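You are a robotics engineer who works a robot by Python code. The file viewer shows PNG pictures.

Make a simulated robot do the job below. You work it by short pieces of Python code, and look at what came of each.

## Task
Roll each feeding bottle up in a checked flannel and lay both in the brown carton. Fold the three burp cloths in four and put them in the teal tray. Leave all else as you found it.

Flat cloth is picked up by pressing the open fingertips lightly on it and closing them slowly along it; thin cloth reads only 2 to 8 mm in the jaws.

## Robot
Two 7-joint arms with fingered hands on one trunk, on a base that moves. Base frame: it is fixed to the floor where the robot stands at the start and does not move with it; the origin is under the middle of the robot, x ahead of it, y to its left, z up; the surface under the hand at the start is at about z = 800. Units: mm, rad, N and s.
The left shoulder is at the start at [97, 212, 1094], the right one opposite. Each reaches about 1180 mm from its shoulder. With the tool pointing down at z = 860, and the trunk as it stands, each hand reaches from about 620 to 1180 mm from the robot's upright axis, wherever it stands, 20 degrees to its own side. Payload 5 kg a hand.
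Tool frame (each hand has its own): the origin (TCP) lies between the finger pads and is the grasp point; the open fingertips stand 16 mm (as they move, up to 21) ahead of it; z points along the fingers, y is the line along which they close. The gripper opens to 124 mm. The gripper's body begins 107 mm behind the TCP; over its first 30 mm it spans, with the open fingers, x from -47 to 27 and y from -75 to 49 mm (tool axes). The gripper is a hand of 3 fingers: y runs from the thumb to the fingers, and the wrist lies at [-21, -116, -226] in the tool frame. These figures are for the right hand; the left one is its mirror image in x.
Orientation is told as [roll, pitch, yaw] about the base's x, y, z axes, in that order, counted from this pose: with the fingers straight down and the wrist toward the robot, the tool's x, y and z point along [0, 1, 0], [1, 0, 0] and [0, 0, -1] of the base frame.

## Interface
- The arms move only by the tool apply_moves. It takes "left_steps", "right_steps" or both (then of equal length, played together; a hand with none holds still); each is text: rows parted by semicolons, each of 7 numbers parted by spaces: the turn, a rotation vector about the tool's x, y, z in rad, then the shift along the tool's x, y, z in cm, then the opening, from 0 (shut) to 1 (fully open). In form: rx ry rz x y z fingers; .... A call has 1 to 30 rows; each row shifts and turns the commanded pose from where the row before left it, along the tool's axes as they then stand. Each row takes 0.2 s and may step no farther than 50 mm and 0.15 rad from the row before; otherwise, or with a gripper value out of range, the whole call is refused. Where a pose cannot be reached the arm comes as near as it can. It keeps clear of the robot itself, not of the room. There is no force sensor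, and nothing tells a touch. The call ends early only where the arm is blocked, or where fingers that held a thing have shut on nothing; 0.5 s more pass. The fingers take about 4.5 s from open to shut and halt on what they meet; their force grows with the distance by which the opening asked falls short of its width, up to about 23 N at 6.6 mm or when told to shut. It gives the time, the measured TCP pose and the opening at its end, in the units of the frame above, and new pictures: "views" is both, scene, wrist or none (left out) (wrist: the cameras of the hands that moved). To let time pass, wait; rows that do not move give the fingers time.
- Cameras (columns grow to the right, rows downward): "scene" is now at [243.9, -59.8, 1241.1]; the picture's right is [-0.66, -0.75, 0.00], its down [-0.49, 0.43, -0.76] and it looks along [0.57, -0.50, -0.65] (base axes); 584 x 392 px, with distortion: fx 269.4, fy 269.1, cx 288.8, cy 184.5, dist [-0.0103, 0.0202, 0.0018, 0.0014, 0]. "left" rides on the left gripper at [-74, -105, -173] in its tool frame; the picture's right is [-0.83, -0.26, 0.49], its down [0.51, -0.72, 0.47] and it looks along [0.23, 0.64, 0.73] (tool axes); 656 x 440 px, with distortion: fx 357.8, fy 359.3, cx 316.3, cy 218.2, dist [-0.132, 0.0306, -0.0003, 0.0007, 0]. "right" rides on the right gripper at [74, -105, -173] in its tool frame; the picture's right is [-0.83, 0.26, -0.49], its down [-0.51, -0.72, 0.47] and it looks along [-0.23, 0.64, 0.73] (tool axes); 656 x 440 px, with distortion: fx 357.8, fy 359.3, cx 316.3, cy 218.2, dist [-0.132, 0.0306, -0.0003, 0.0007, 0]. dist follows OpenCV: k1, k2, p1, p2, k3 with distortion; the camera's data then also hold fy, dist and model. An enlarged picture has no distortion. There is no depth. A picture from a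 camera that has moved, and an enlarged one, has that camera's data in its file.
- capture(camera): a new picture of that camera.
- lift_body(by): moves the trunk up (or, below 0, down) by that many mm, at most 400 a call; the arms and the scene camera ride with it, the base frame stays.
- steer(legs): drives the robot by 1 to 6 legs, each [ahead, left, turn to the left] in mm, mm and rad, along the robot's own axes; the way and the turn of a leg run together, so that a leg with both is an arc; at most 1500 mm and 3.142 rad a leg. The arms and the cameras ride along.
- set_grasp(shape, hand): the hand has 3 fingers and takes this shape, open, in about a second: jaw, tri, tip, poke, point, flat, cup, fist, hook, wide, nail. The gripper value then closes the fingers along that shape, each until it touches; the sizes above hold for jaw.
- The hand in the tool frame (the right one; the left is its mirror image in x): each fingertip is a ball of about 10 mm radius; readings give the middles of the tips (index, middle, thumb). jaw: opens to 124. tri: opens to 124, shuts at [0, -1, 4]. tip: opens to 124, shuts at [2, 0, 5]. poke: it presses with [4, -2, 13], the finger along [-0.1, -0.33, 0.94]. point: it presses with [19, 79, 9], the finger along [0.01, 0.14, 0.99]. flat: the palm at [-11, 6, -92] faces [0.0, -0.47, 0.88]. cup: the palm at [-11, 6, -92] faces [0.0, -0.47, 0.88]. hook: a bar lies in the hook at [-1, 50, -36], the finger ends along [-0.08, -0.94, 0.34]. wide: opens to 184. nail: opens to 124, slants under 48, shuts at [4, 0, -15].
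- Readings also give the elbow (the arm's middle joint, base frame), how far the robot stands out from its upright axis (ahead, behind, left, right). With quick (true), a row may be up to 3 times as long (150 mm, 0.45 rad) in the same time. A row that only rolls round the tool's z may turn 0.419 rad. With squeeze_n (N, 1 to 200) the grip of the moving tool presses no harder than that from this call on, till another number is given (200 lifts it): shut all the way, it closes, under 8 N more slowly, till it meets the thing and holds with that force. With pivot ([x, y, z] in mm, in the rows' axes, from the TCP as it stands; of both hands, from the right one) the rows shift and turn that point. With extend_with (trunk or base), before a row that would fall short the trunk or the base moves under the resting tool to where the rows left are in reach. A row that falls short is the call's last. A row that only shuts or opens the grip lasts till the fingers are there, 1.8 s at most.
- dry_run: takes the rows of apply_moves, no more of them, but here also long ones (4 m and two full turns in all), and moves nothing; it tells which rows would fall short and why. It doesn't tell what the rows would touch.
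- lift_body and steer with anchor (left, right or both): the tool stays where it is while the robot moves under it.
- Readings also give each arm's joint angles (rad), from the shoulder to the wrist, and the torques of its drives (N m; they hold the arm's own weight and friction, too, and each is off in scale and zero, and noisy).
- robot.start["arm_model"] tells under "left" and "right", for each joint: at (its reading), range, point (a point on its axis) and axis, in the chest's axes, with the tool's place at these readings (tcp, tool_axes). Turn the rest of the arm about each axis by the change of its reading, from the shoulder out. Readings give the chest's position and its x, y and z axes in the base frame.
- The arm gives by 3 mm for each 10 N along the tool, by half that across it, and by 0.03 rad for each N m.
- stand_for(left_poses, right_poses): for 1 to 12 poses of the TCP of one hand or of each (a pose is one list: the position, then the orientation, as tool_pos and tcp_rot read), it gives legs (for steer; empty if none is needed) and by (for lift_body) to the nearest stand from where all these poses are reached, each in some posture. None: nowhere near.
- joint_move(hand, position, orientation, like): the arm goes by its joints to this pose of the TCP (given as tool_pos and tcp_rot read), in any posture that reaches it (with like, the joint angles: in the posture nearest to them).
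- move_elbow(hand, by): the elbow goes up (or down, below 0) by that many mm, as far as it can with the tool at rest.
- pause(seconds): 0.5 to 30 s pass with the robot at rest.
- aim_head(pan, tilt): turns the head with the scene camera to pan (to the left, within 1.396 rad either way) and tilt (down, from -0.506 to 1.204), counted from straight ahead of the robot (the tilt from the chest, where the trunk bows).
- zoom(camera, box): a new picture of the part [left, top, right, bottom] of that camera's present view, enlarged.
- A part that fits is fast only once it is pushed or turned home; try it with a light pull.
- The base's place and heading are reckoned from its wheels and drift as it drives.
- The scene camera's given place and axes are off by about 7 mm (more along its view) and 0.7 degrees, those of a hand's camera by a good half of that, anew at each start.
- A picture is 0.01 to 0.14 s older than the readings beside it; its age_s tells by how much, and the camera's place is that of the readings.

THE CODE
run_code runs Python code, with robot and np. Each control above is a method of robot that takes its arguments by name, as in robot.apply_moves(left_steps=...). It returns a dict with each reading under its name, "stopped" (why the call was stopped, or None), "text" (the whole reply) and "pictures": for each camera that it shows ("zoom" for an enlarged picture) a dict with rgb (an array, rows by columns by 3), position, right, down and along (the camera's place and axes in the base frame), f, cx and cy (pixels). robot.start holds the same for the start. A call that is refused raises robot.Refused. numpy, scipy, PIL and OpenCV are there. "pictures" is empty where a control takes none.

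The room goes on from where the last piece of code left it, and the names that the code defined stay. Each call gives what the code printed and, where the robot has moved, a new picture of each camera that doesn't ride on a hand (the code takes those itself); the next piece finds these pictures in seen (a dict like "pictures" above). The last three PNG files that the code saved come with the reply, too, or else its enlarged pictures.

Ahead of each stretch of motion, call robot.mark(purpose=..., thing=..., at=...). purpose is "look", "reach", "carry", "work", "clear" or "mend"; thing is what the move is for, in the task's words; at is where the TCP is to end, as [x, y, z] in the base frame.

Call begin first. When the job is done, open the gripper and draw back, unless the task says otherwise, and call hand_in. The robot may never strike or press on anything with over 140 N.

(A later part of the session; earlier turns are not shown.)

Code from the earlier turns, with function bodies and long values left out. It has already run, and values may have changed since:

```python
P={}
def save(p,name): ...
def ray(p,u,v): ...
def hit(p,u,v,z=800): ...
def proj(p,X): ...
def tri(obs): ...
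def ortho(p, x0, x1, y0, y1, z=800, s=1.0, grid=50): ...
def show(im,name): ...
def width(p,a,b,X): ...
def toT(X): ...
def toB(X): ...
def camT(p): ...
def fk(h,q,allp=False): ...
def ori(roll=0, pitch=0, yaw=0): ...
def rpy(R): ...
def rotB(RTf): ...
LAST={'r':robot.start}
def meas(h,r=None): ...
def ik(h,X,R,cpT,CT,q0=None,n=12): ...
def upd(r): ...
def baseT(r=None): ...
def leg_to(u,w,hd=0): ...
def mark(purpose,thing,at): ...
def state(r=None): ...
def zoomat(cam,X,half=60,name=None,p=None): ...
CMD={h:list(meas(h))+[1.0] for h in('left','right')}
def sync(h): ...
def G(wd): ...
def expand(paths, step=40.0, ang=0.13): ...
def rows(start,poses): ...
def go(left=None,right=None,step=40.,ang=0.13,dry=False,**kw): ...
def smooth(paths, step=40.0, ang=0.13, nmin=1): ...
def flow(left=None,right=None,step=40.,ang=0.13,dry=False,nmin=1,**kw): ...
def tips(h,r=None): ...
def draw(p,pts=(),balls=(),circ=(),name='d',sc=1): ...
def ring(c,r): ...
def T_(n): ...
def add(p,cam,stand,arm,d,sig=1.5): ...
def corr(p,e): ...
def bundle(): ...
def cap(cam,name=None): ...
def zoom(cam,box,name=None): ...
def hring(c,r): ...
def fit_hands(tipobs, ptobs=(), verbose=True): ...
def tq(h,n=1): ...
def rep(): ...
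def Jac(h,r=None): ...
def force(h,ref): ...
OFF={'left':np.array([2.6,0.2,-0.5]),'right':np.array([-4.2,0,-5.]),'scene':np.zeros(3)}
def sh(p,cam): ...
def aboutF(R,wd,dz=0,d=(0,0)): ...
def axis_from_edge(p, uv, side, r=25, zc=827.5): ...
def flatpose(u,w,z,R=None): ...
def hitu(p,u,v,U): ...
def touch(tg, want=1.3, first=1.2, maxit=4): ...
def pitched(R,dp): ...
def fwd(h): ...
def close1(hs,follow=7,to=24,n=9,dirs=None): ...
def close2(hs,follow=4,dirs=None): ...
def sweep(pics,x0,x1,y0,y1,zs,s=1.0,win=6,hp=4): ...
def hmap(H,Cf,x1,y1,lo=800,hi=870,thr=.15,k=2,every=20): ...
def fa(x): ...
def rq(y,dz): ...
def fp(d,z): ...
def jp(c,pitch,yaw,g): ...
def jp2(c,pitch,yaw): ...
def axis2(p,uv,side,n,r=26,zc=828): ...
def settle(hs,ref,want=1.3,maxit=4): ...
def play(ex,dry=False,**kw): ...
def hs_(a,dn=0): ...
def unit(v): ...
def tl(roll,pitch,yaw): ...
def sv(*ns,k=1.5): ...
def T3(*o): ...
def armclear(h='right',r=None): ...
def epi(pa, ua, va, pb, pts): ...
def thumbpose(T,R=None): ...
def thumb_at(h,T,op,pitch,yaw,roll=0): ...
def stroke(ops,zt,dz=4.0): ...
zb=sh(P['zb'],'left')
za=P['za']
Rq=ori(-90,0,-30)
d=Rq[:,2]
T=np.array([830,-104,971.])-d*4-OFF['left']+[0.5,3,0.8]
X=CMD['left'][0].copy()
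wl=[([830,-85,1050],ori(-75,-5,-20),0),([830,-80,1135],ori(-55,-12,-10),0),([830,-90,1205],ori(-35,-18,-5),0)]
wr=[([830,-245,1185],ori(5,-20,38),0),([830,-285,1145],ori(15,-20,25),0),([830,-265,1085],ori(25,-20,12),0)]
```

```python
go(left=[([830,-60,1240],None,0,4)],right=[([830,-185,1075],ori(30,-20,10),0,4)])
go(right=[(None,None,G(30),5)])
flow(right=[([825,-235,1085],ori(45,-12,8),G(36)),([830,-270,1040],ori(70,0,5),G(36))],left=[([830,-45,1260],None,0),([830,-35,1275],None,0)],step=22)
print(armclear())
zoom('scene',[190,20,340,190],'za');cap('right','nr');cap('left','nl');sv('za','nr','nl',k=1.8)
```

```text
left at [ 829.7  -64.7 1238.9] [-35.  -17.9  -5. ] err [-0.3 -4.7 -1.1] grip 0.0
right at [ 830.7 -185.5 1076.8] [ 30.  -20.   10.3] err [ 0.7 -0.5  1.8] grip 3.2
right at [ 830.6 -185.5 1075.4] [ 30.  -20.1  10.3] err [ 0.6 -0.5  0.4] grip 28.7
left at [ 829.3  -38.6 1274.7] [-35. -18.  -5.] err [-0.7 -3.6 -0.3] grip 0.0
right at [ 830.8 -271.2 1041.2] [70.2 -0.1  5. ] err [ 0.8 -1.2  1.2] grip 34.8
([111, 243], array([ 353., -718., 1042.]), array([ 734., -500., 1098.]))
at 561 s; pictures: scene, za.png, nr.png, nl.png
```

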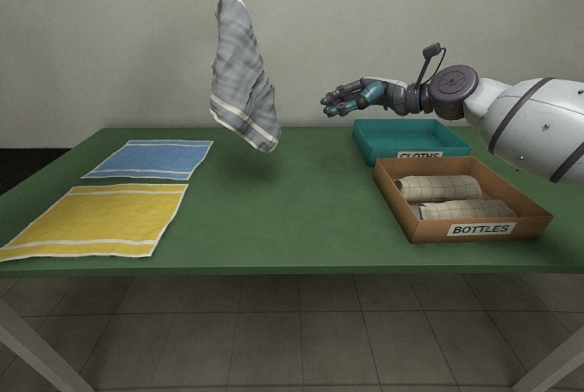

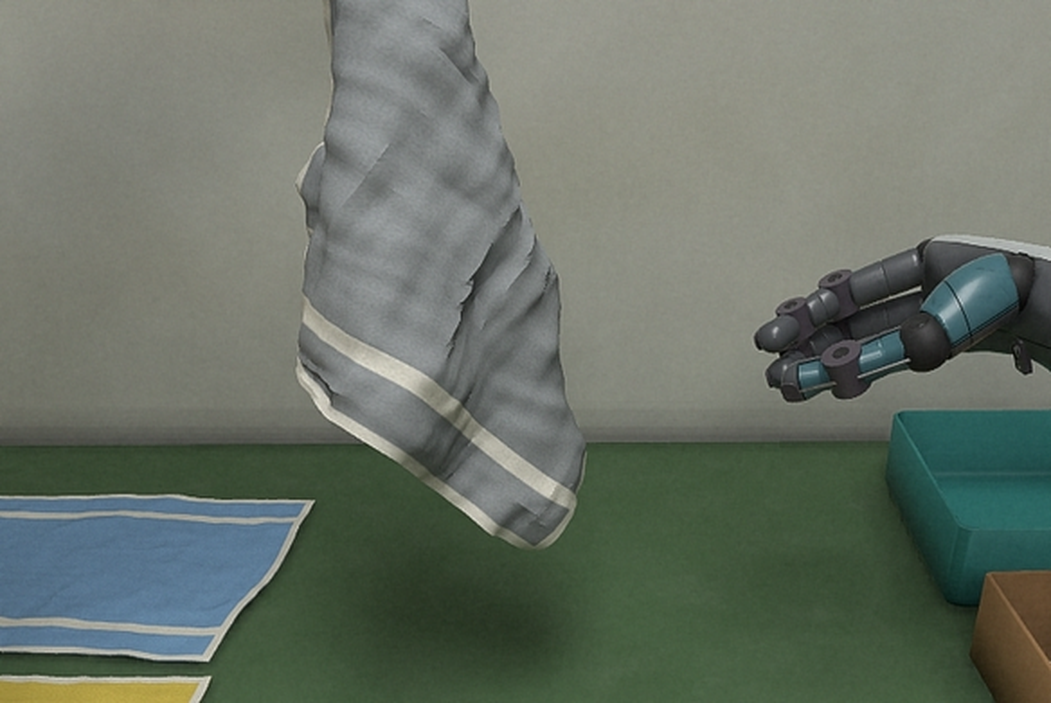

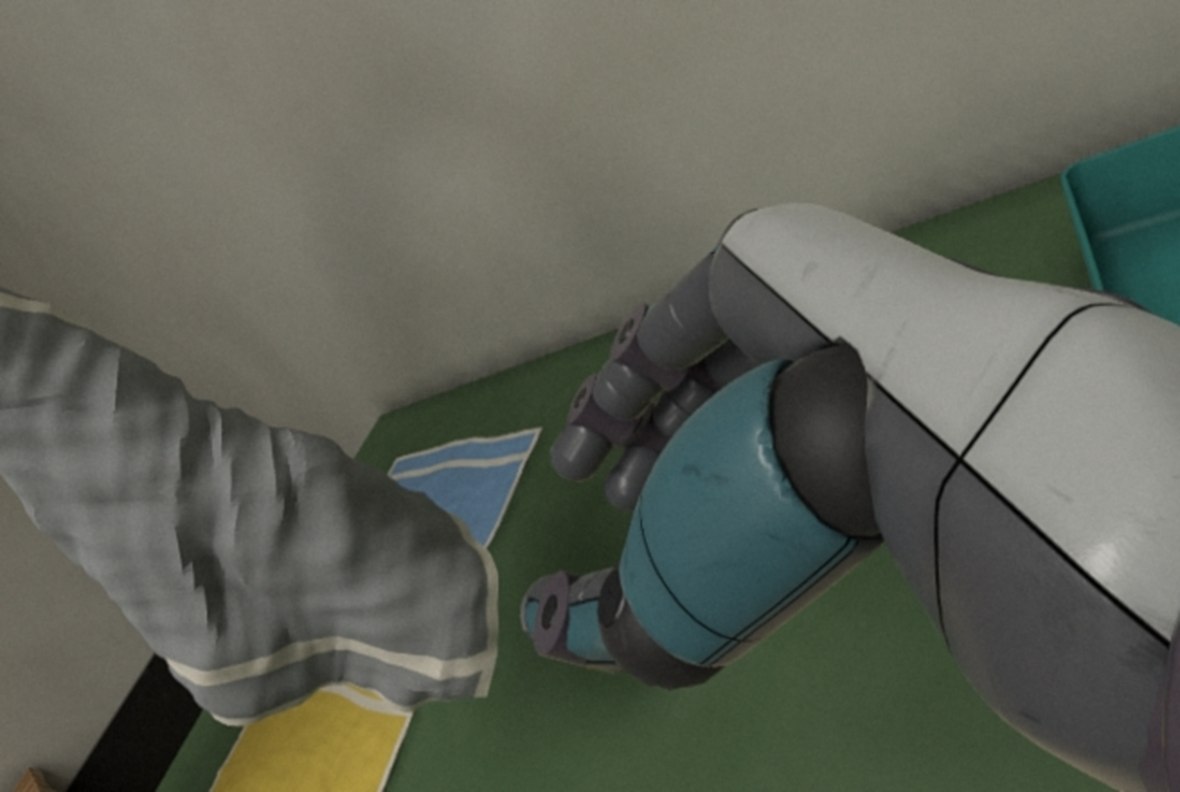

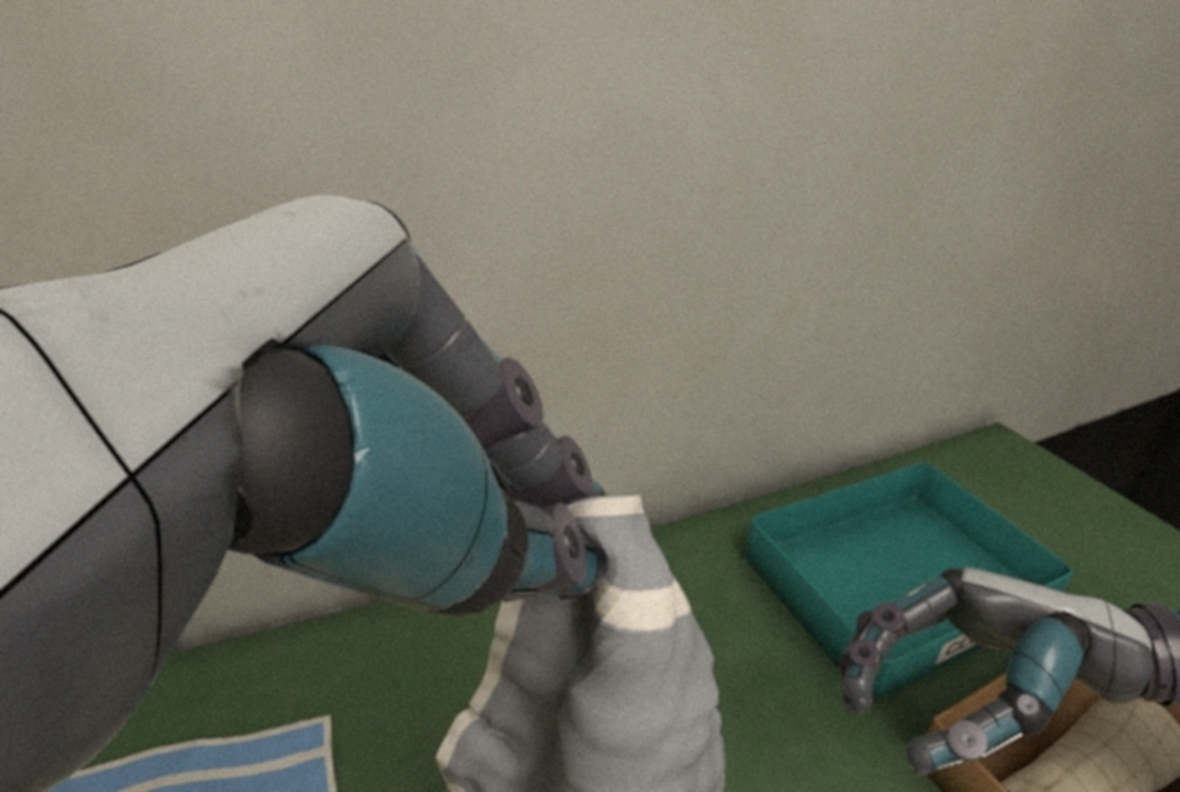

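```python
wl=[([830,-35,1275],tl(-25,-12,-50),0),([830,-35,1275],tl(-25,-8,-100),0)]
print(flow(left=wl,dry=True)['text'].split('\n')[0])
flow(left=wl,nmin=18)
zoom('scene',[190,20,340,190],'za');cap('right','nr');cap('left','nl');sv('za','nr','nl',k=1.8)
```

```text
13 rows: every row is in reach
left fingertips at the last pose, as now bent (base frame): [[771.0, -279.0, 1269.0], [796.0, -287.0, 1274.0], [787.0, -271.0, 1266.0]]
every row is in reach
left at [ 829.5  -39.5 1274.6] [  13.2  -22.8 -104.3] err [-0.5 -4.5 -0.4] grip 0.0
at 568 s; pictures: scene, za.png, nr.png, nl.png
```

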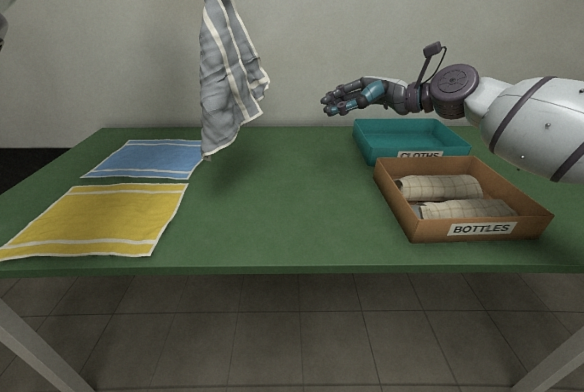

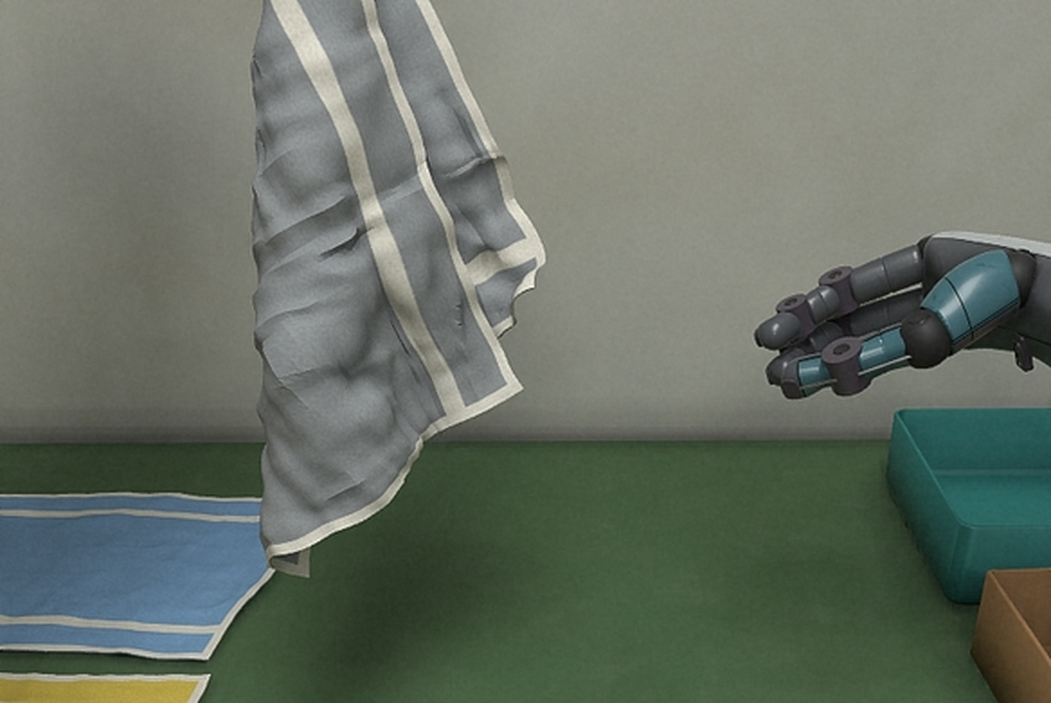

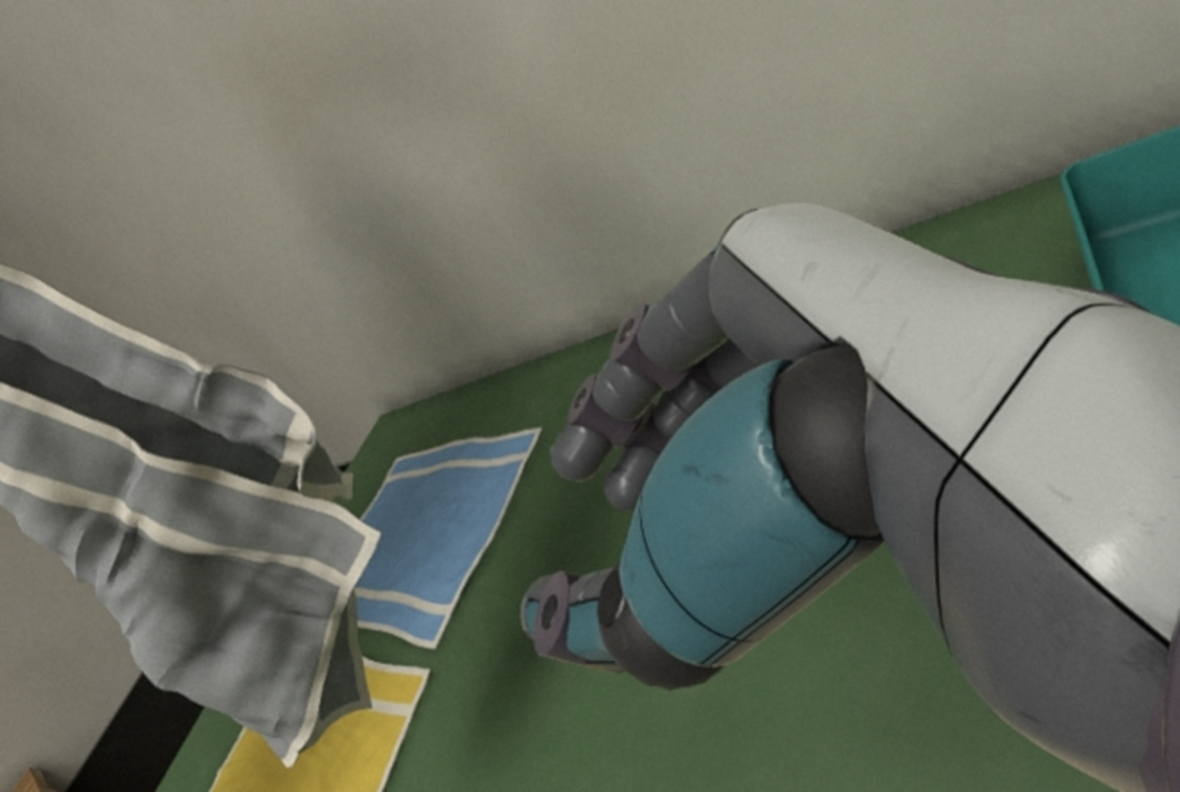

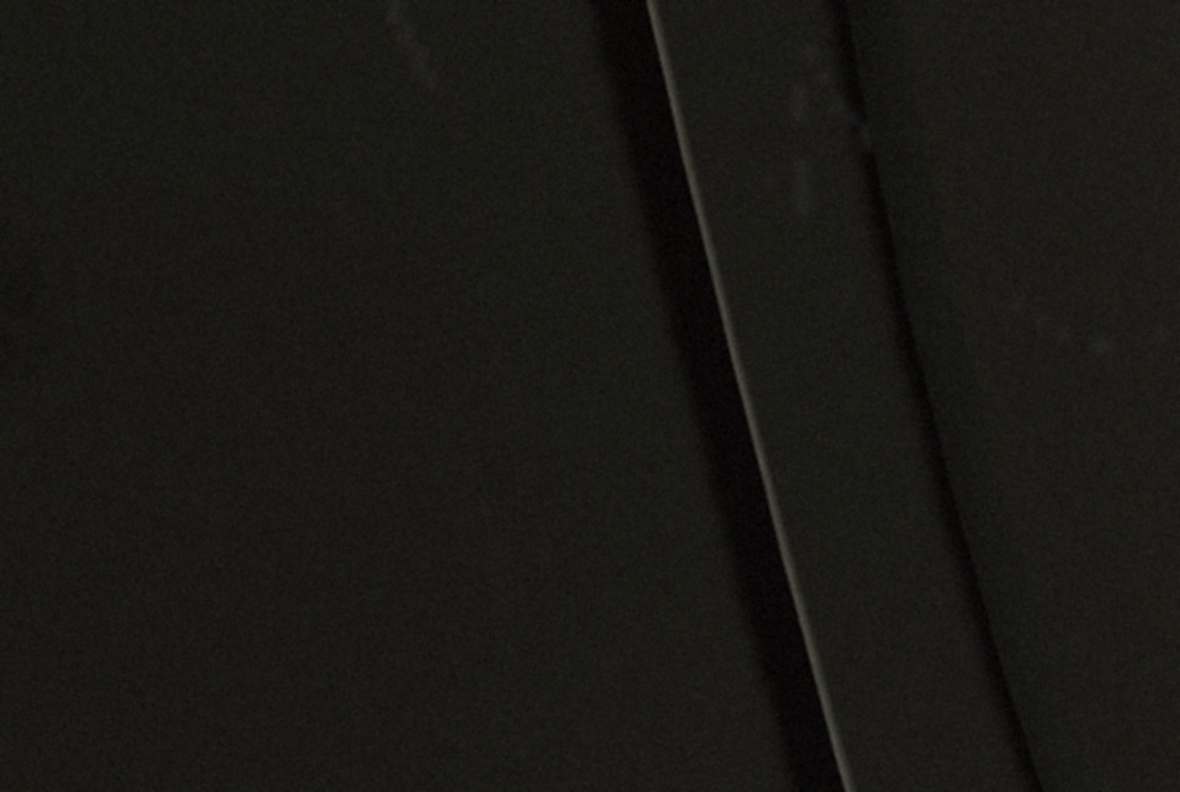

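```python
zoom('right',[130,240,250,360],'zc');zoom('scene',[235,85,285,135],'za');sv('za','zc',k=1.6)
nr=sh(P['nr'],'right');state()
```

```text
left [ 829.5  -39.5 1274.6] [  13.2  -22.8 -104.3] grip 0.0 jaw q [ 2.43  0.33 -0.89  0.52  2.09 -1.78 -1.3 ] elbow [ 460.  166. 1223.]
right [ 831.2 -271.9 1040.9] [70.2  0.   5. ] grip 34.8 jaw q [ 2.01  0.84 -1.28  1.47  2.17 -0.56  0.59] elbow [ 354. -719. 1041.]
t 565.4 base (array([ -86.99, -169.36]), np.float64(-0.004402838989451652)) chest [  -2. -173. 1106.]
at 569 s; pictures: za.png, za.png, zc.png
```

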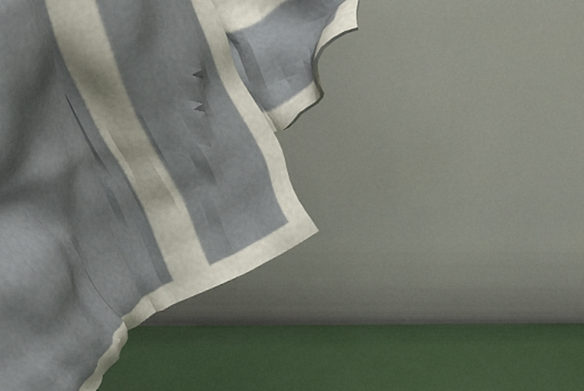

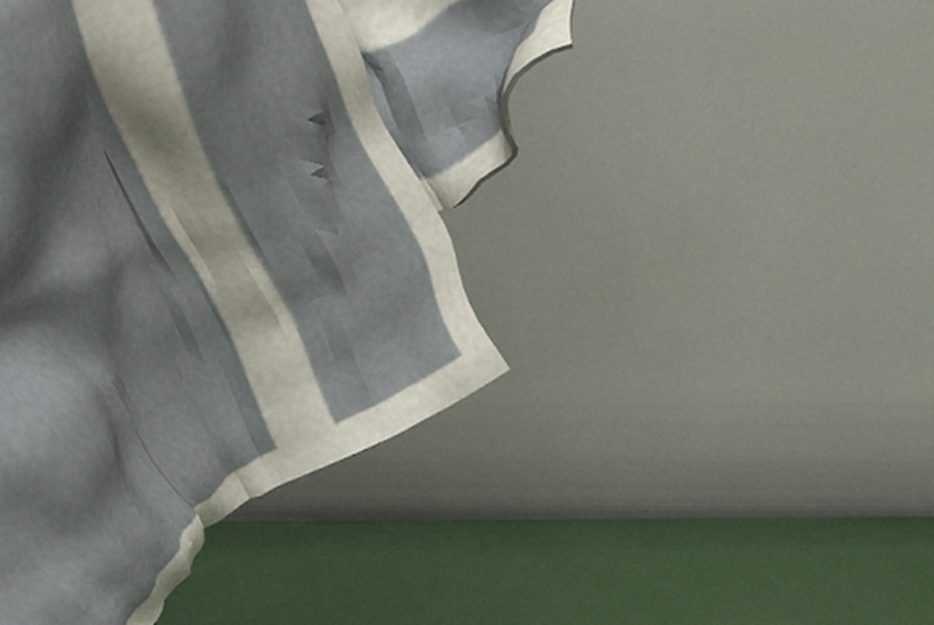

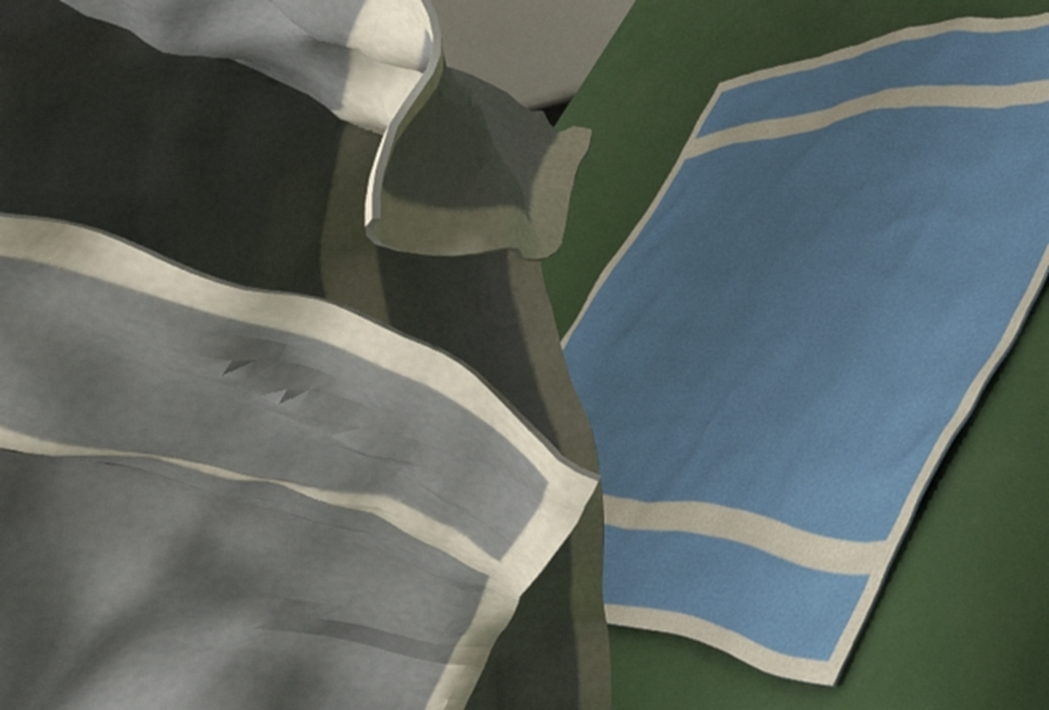

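```python
zc=sh(P['zc'],'right');za=P['za'];k=1.6
c0=T3((za,510,369),(zc,598,478));c1=T3((za,461,353),(zc,546,485));c2=T3((za,336,424),(zc,501,562));c3=T3((za,322,172),(zc,284,397))
print(c0,c1,c2,c3)
n=np.cross(c2[0]-c1[0],c3[0]-c1[0]);print(n/np.linalg.norm(n))
```

```text
(array([ 811.73, -111.05, 1021.14]), [1.1, 1.1]) (array([ 808.88, -102.31, 1024.86]), [1.5, 1.5]) (array([ 800.44,  -78.69, 1014.24]), [1.4, 1.4]) (array([ 804.6 ,  -79.25, 1060.71]), [1.0, 1.0])
[ 0.95  0.3  -0.08]
at 569 s; pictures: none, as the robot has not moved
```

```python
mark('mend','grey burp cloth, second corner',[810,-93,1035])
Rq=ori(88,0,18);d=Rq[:,2];print(d)
T=np.array([805,-89,1030.])-d*4-OFF['right']+[-1,1,-1]
flow(right=[(T-d*70,ori(84,0,14),G(36)),(T-d*25,Rq,G(34)),(T,Rq,G(32))],step=24)
print(tips('right')+OFF['right'],armclear())
zoomat('scene',[805,-89,1030],40,'za');zoomat('right',[805,-89,1030],130,'zc');sv('za','zc',k=1.6)
```

```text
[-0.31  0.95 -0.03]
right at [ 809.7  -92.  1034.9] [87.8 -0.1 17.9] err [ 0.3 -0.2  0.8] grip 31.9
[[ 827.29  -78.74 1038.13]
 [ 828.85  -80.15 1014.48]
 [ 778.83  -96.53 1029.7 ]] ([20, 179], array([ 416., -600.,  950.]), array([ 769., -343., 1022.]))
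at 573 s; pictures: scene, zc.png, za.png, zc.png
```

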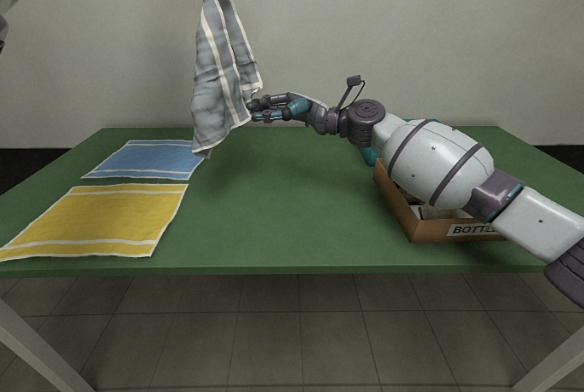

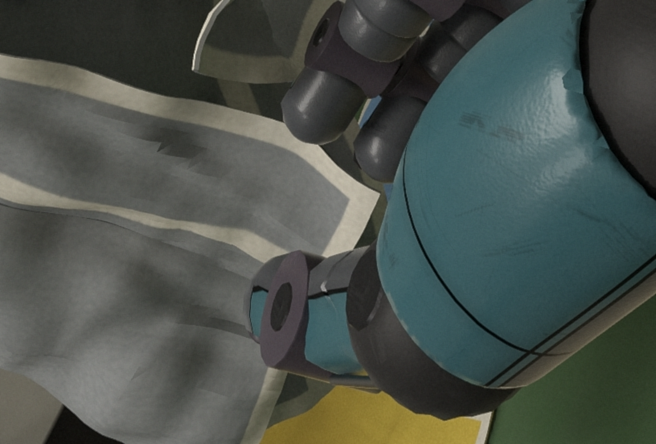

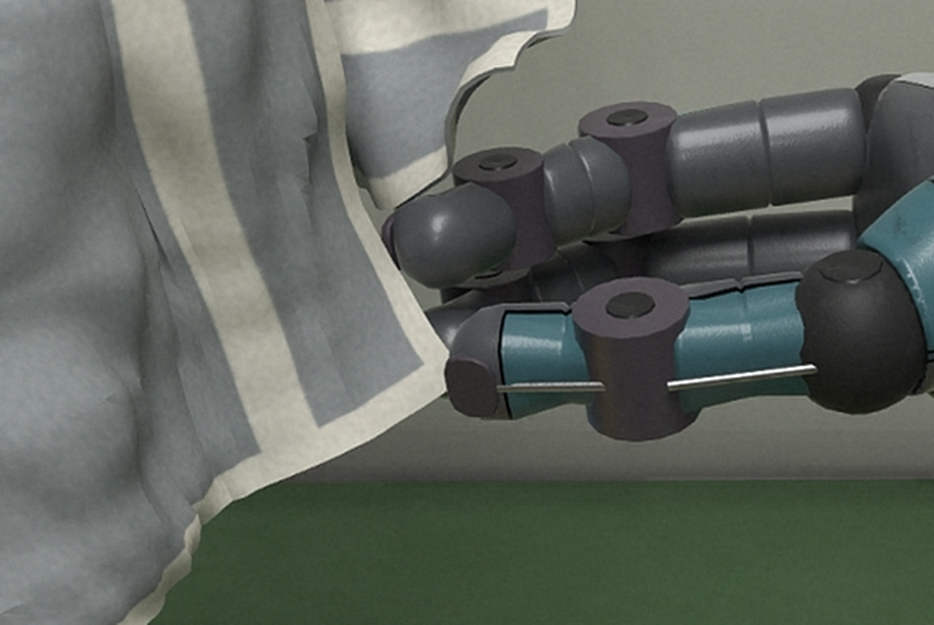

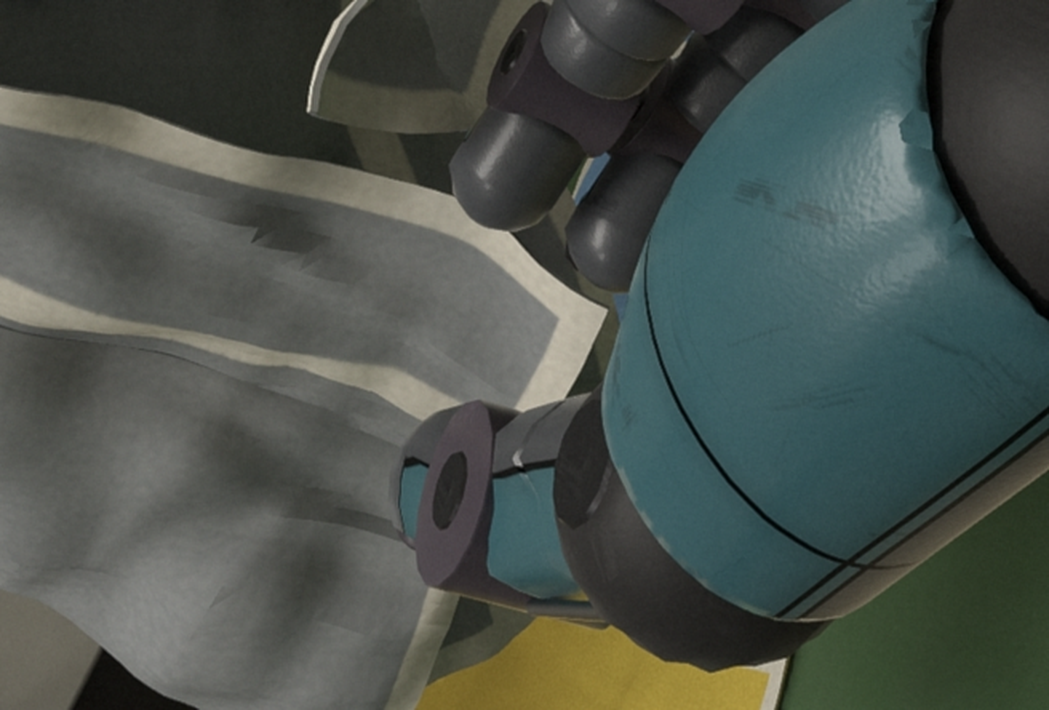

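```python
upd(robot.move_elbow(hand='right',by=90));print(armclear())
zoomat('scene',[805,-79,1030],30,'za');zoomat('right',[805,-79,1030],110,'zc');sv('za','zc',k=1.6)
```

```text
([53, 182], array([ 423., -620., 1015.]), array([ 769., -344., 1022.]))
at 575 s; pictures: scene, zc.png, za.png, zc.png
```

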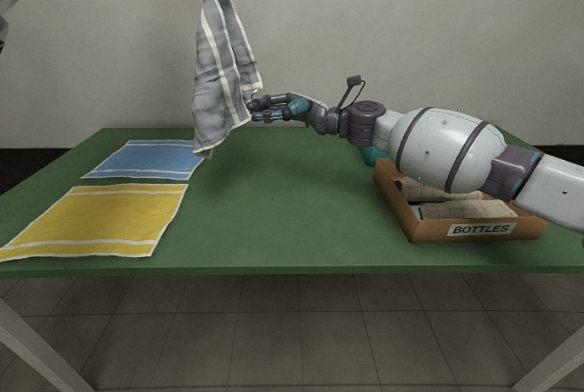

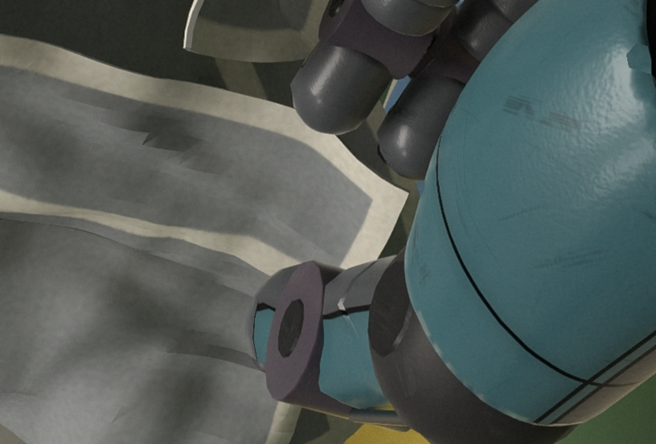

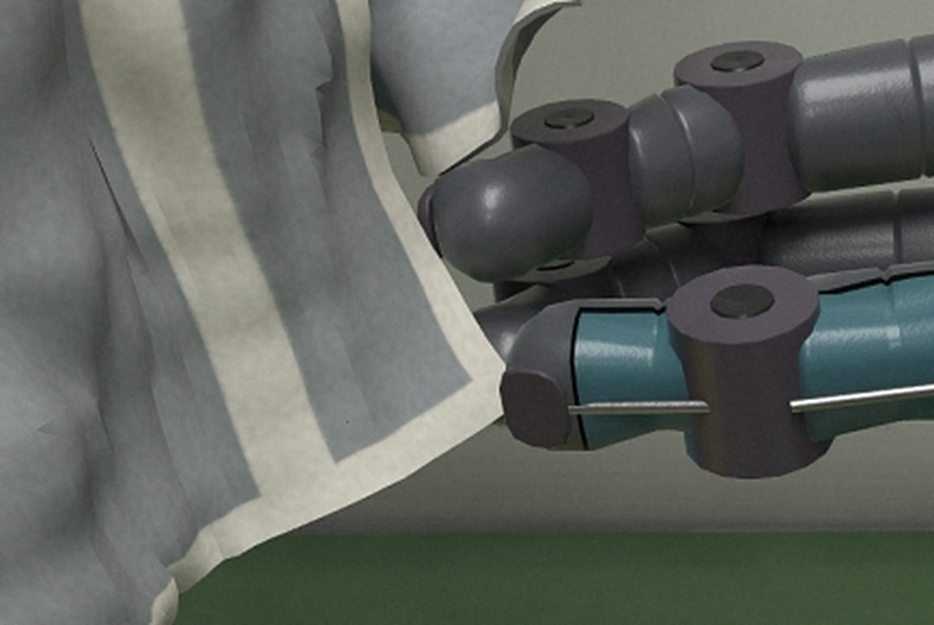

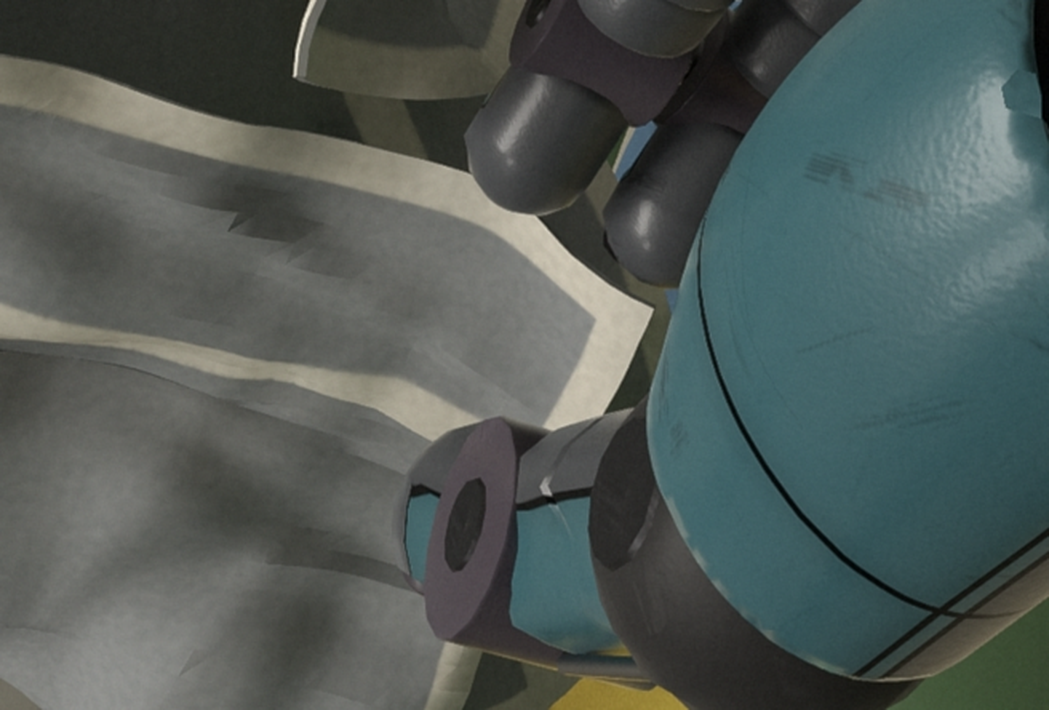

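```python
zc=sh(P['zc'],'right');za=P['za'];k=1.6
c1=T3((za,471,379),(zc,594,320));c2=T3((za,337,463),(zc,546,424));c3=T3((za,322,92),(zc,232,228));c4=T3((za,432,176),(zc,490,95))
print(c1,c2,c3,c4)
tgt=c1[0]+np.array([-3.5,13,3.])
T2=tgt-d*4-OFF['right']+[-0.5,0.5,-0.5];print(T2,CMD['right'][0])
```

```text
(array([ 809.18,  -77.15, 1017.77]), [1.2, 1.2]) (array([ 796.79,  -56.95, 1009.1 ]), [1.0, 1.0]) (array([ 799.11,  -59.93, 1065.72]), [0.9, 0.9]) (array([ 831.97,  -70.15, 1043.06]), [0.7, 0.7])
[ 810.62  -67.45 1025.41] [ 809.44  -91.8  1034.14]
at 575 s; pictures: none, as the robot has not moved
```

```python
Rq=ori(88,0,24)
go(right=[(CMD['right'][0]+[-1,0,-9],Rq,G(22),2),(T2,Rq,G(20),3)])
zoomat('right',[805,-65,1020],110,'zc')
go(right=[(None,None,0,5)],squeeze_n=12)
print(LAST['r']['right_fingertips'],armclear())
zoomat('scene',[805,-65,1020],35,'za');zoomat('right',[805,-65,1020],110,'zd');sv('za','zc','zd',k=1.4)
```

```text
right at [ 811.2  -68.  1026.6] [87.9  0.4 24. ] err [ 0.6 -0.5  1.2] grip 22.3
right at [ 811.1  -68.1 1026.4] [88.   0.3 24. ] err [ 0.5 -0.6  1. ] grip 8.7
[[9.1, 10.1, 2.8], [-16.8, 10.3, 3.0], [2.0, -4.6, -0.4]] ([34, 161], array([ 438., -578.,  987.]), array([ 797., -322., 1014.]))
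at 582 s; pictures: scene, za.png, zc.png, zd.png
```

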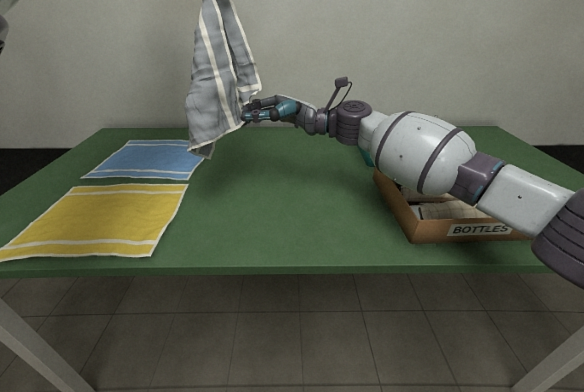

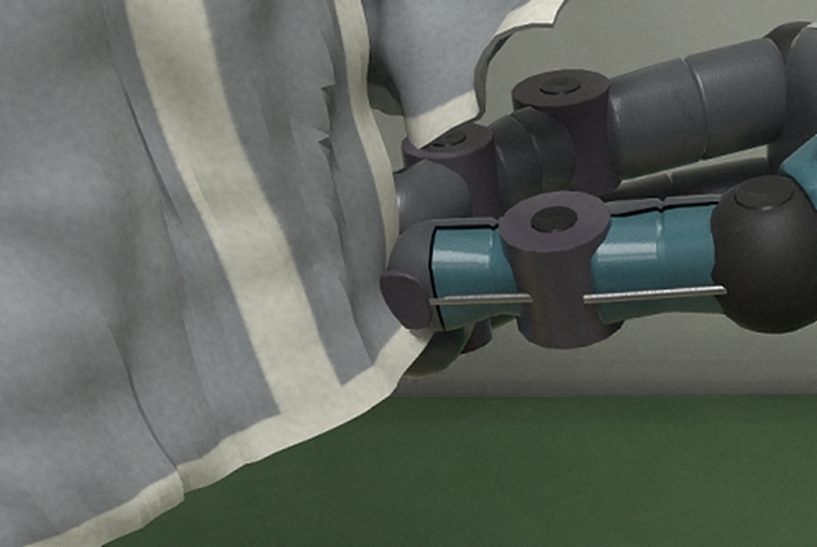

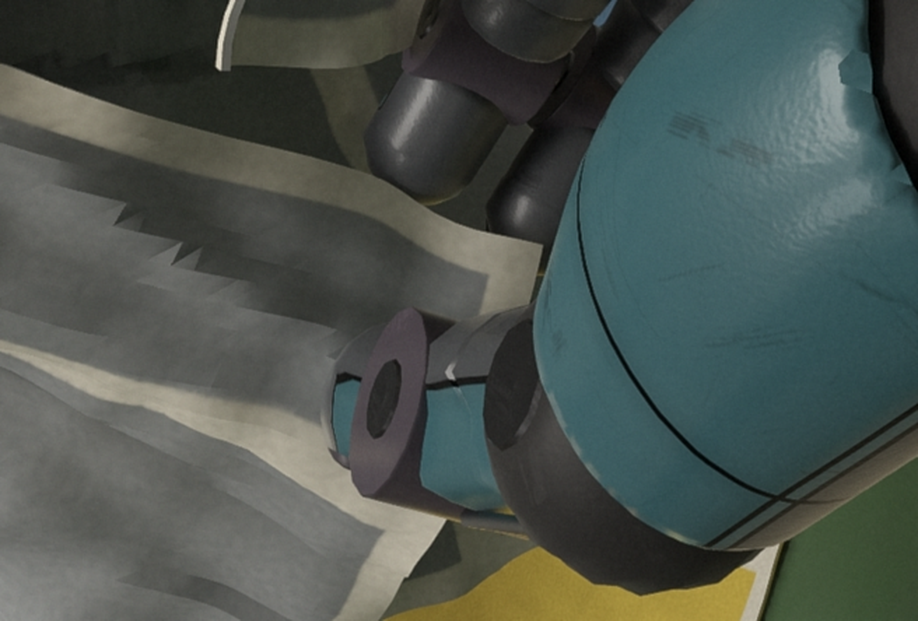

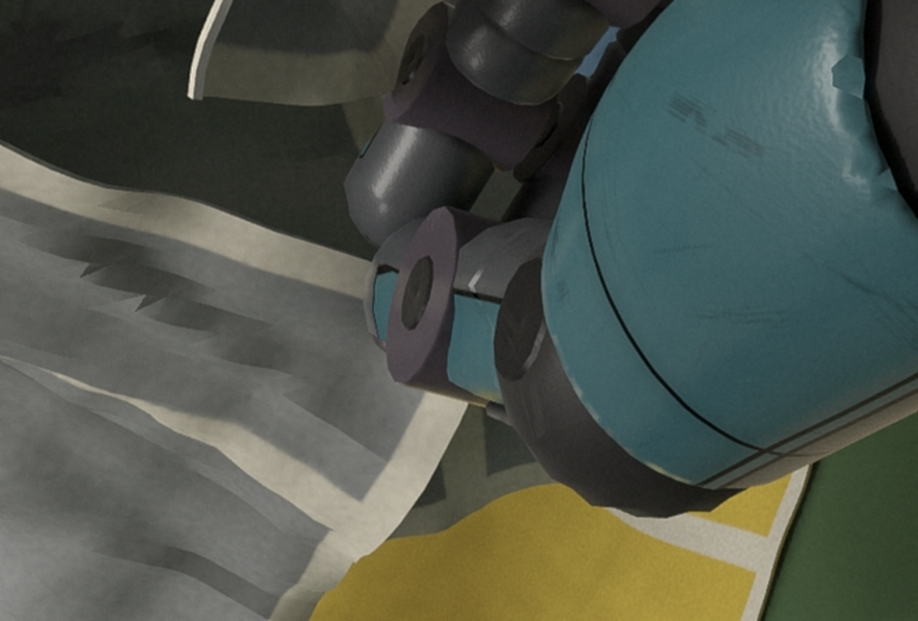

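```python
zd=sh(P['zd'],'right');za=P['za'];k=1.4
c2=T3((za,342,384),(zd,362,502));c3=T3((za,322,142),(zd,137,308));print(c2,c3)
print(tips('right')+OFF['right'])
print(proj(zd,tips('right')+OFF['right'])*k,proj(za,tips('right')+OFF['right'])*k)
zoom('scene',[232,105,256,125],'zb');sv('zb',k=1.6)
```

```text
(array([ 769.08,  -53.93, 1011.47]), [1.0, 1.0]) (array([ 778.73,  -53.29, 1056.11]), [1.1, 1.1])
[[ 814.92  -61.12 1030.35]
 [ 815.27  -61.74 1004.45]
 [ 802.86  -70.26 1023.44]]
[[408.21 167.34]
 [546.03 245.08]
 [432.72 264.89]] [[403.66 215.41]
 [418.76 335.69]
 [443.86 268.84]]
at 582 s; pictures: zb.png, zb.png
```

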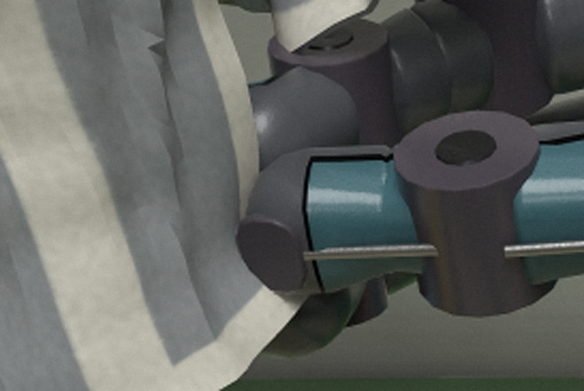

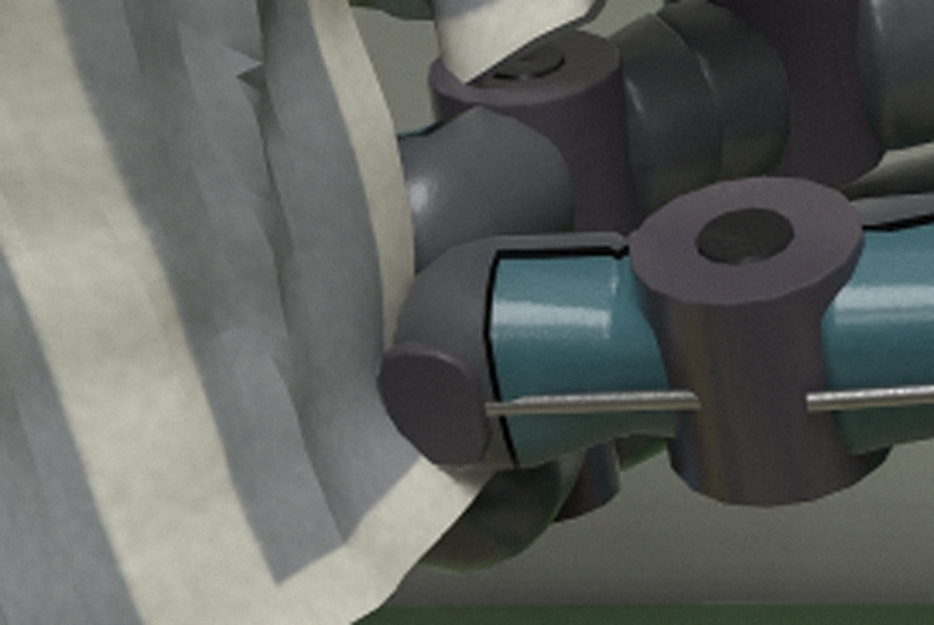

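```python
go(right=[([815,-110,1055],ori(76,0,16),0,4)],left=[([828,-25,1262],tl(-25,-10,-88),0,4)],squeeze_n=12)
print(LAST['r']['right_fingertips'],armclear())
zoomat('scene',[805,-85,1060],50,'za');zoomat('right',[810,-100,1050],130,'zd');sv('za','zd',k=1.6)
```

```text
STOPPED: stopped in row 4 (right hand): the held thing left the tool; the commanded pose is now the measured one
time: 583.8
left_tool_pos: [783.4, -265.3, 1261.7]
left_tcp_rot: [0.174, -0.434, -1.908]
left_grip_width: 0.0
left_shape: jaw
left_fingertips: [[-10.6, 5.0, 5.6], [15.4, 4.7, 4.9], [1.7, -8.4, 4.6]]
left_joint angles: [2.33, 0.471, -0.906, 0.805, 2.094, -1.578, -1.068]
left_joint torques: [50.2, -2.21, 10.92, 7.32, 1.32, 1.04, 0.01]
left_elbow: [493.8, 91.0, 1182.0]
right_tool_pos: [749.2, -340.6, 1056.7]
right_tcp_rot: [1.328, -0.002, -0.012]
right_grip_width: 0.0
right_shape: jaw
right_fingertips: [[9.1, 5.1, 5.0], [-15.8, 3.8, 4.3], [-1.7, -9.9, 4.9]]
right_joint angles: [2.009, 0.602, -1.295, 1.384, 2.327, -0.555, 0.473]
right_joint torques: [53.21, 2.24, 13.36, 3.31, 0.97, 1.62, 0.16]
right_elbow: [220.8, -722.9, 1033.9]
left joints allow a turn about the tool's z of: [0.349, -3.491]
right joints allow a turn about the tool's z of: [2.094, -1.745]
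trunk travel left (down, up): [-288.0, 275.0]
robot x, y, heading: [-132.0, -137.1, -0.296]
stands out: [980.0, 300.0, 490.0, 540.0]
chest position: [-53.0, -164.2, 1110.6]
chest axes: [[0.7785, -0.238, -0.5808], [0.2923, 0.9563, 0.0], [0.5554, -0.1697, 0.8141]]
head pan, tilt: [0.0, 0.6]
stopped in row 4 (right hand): the held thing left the tool; the commanded pose is now the measured one
left at [ 826.6  -28.9 1261.7] [ 10.  -24.9 -92.6] err [0. 0. 0.] grip 0.0
right at [ 815.5 -110.8 1056.7] [76.1 -0.1 16. ] err [0. 0. 0.] grip 0.0
[[9.1, 5.1, 5.0], [-15.8, 3.8, 4.3], [-1.7, -9.9, 4.9]] ([96, 221], array([ 419., -629., 1034.]), array([ 766., -359., 1090.]))
at 586 s; pictures: scene, zd.png, za.png, zd.png
```

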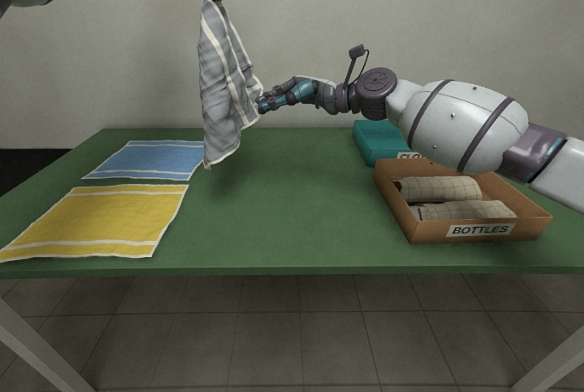

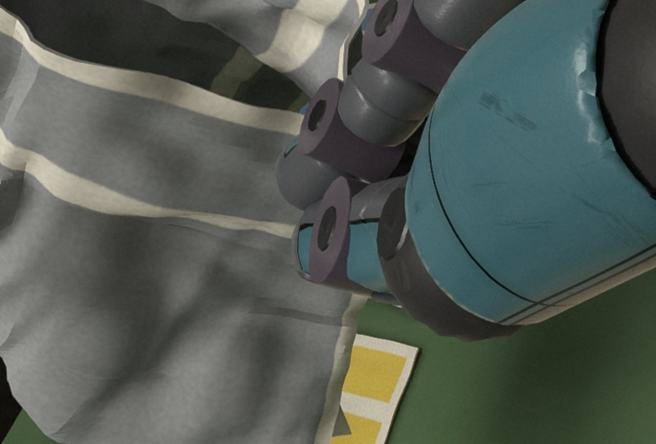

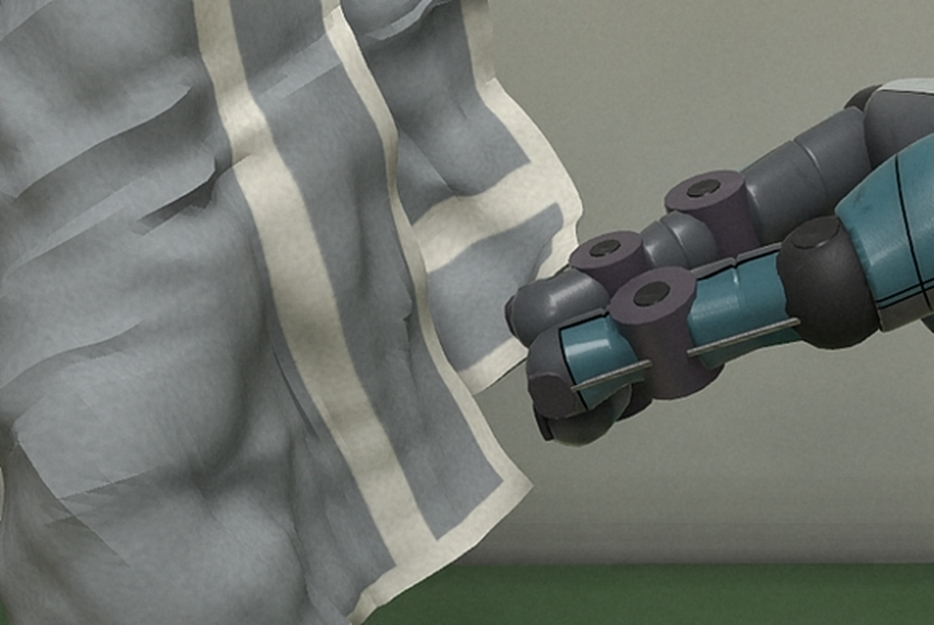

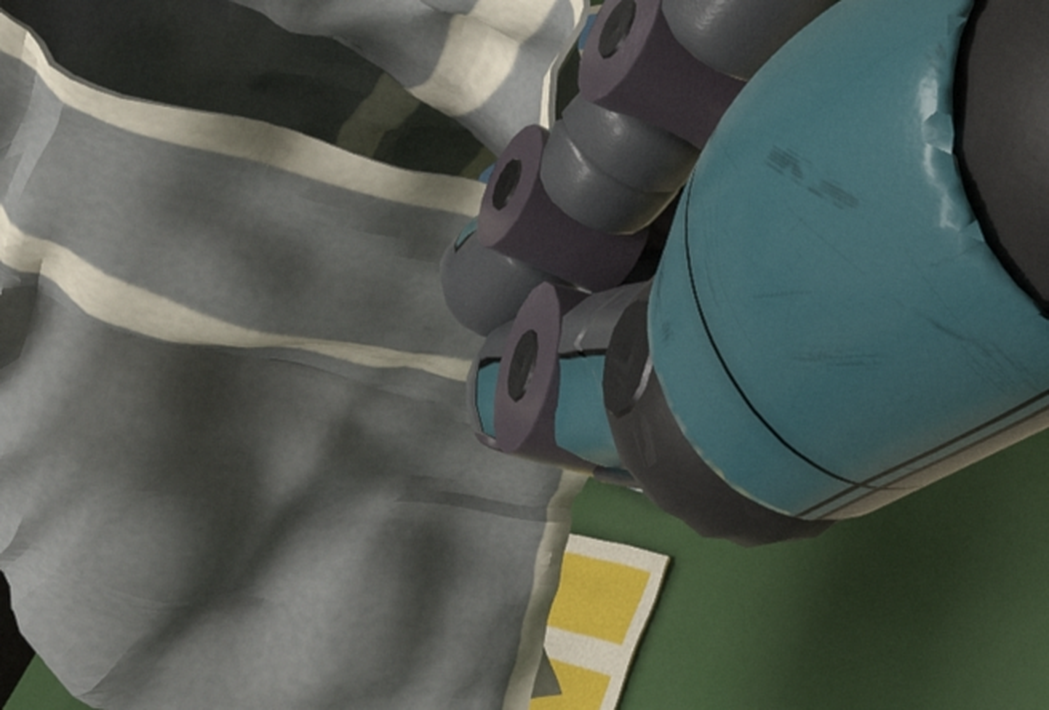

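```python
CMD['left'][2]=0
go(left=[(CMD['left'][0]+[0,0,25],None,0,5)],right=[([822,-140,1040],ori(86,0,14),G(26),5)],squeeze_n=12)
upd(robot.pause(seconds=1.0));print(armclear())
zoomat('scene',[810,-85,1035],35,'za');zoomat('right',[810,-90,1035],110,'zc');sv('za','zc',k=1.6)
```

```text
left at [ 827.5  -28.4 1286.3] [ 10.  -24.9 -92.6] err [ 0.9  0.5 -0.4] grip 0.0
right at [ 822.3 -140.8 1039.7] [86.1 -0.1 13.7] err [ 0.3 -0.8 -0.3] grip 23.8
([40, 182], array([ 402., -635.,  974.]), array([ 764., -388., 1034.]))
at 592 s; pictures: scene, zc.png, za.png, zc.png
```

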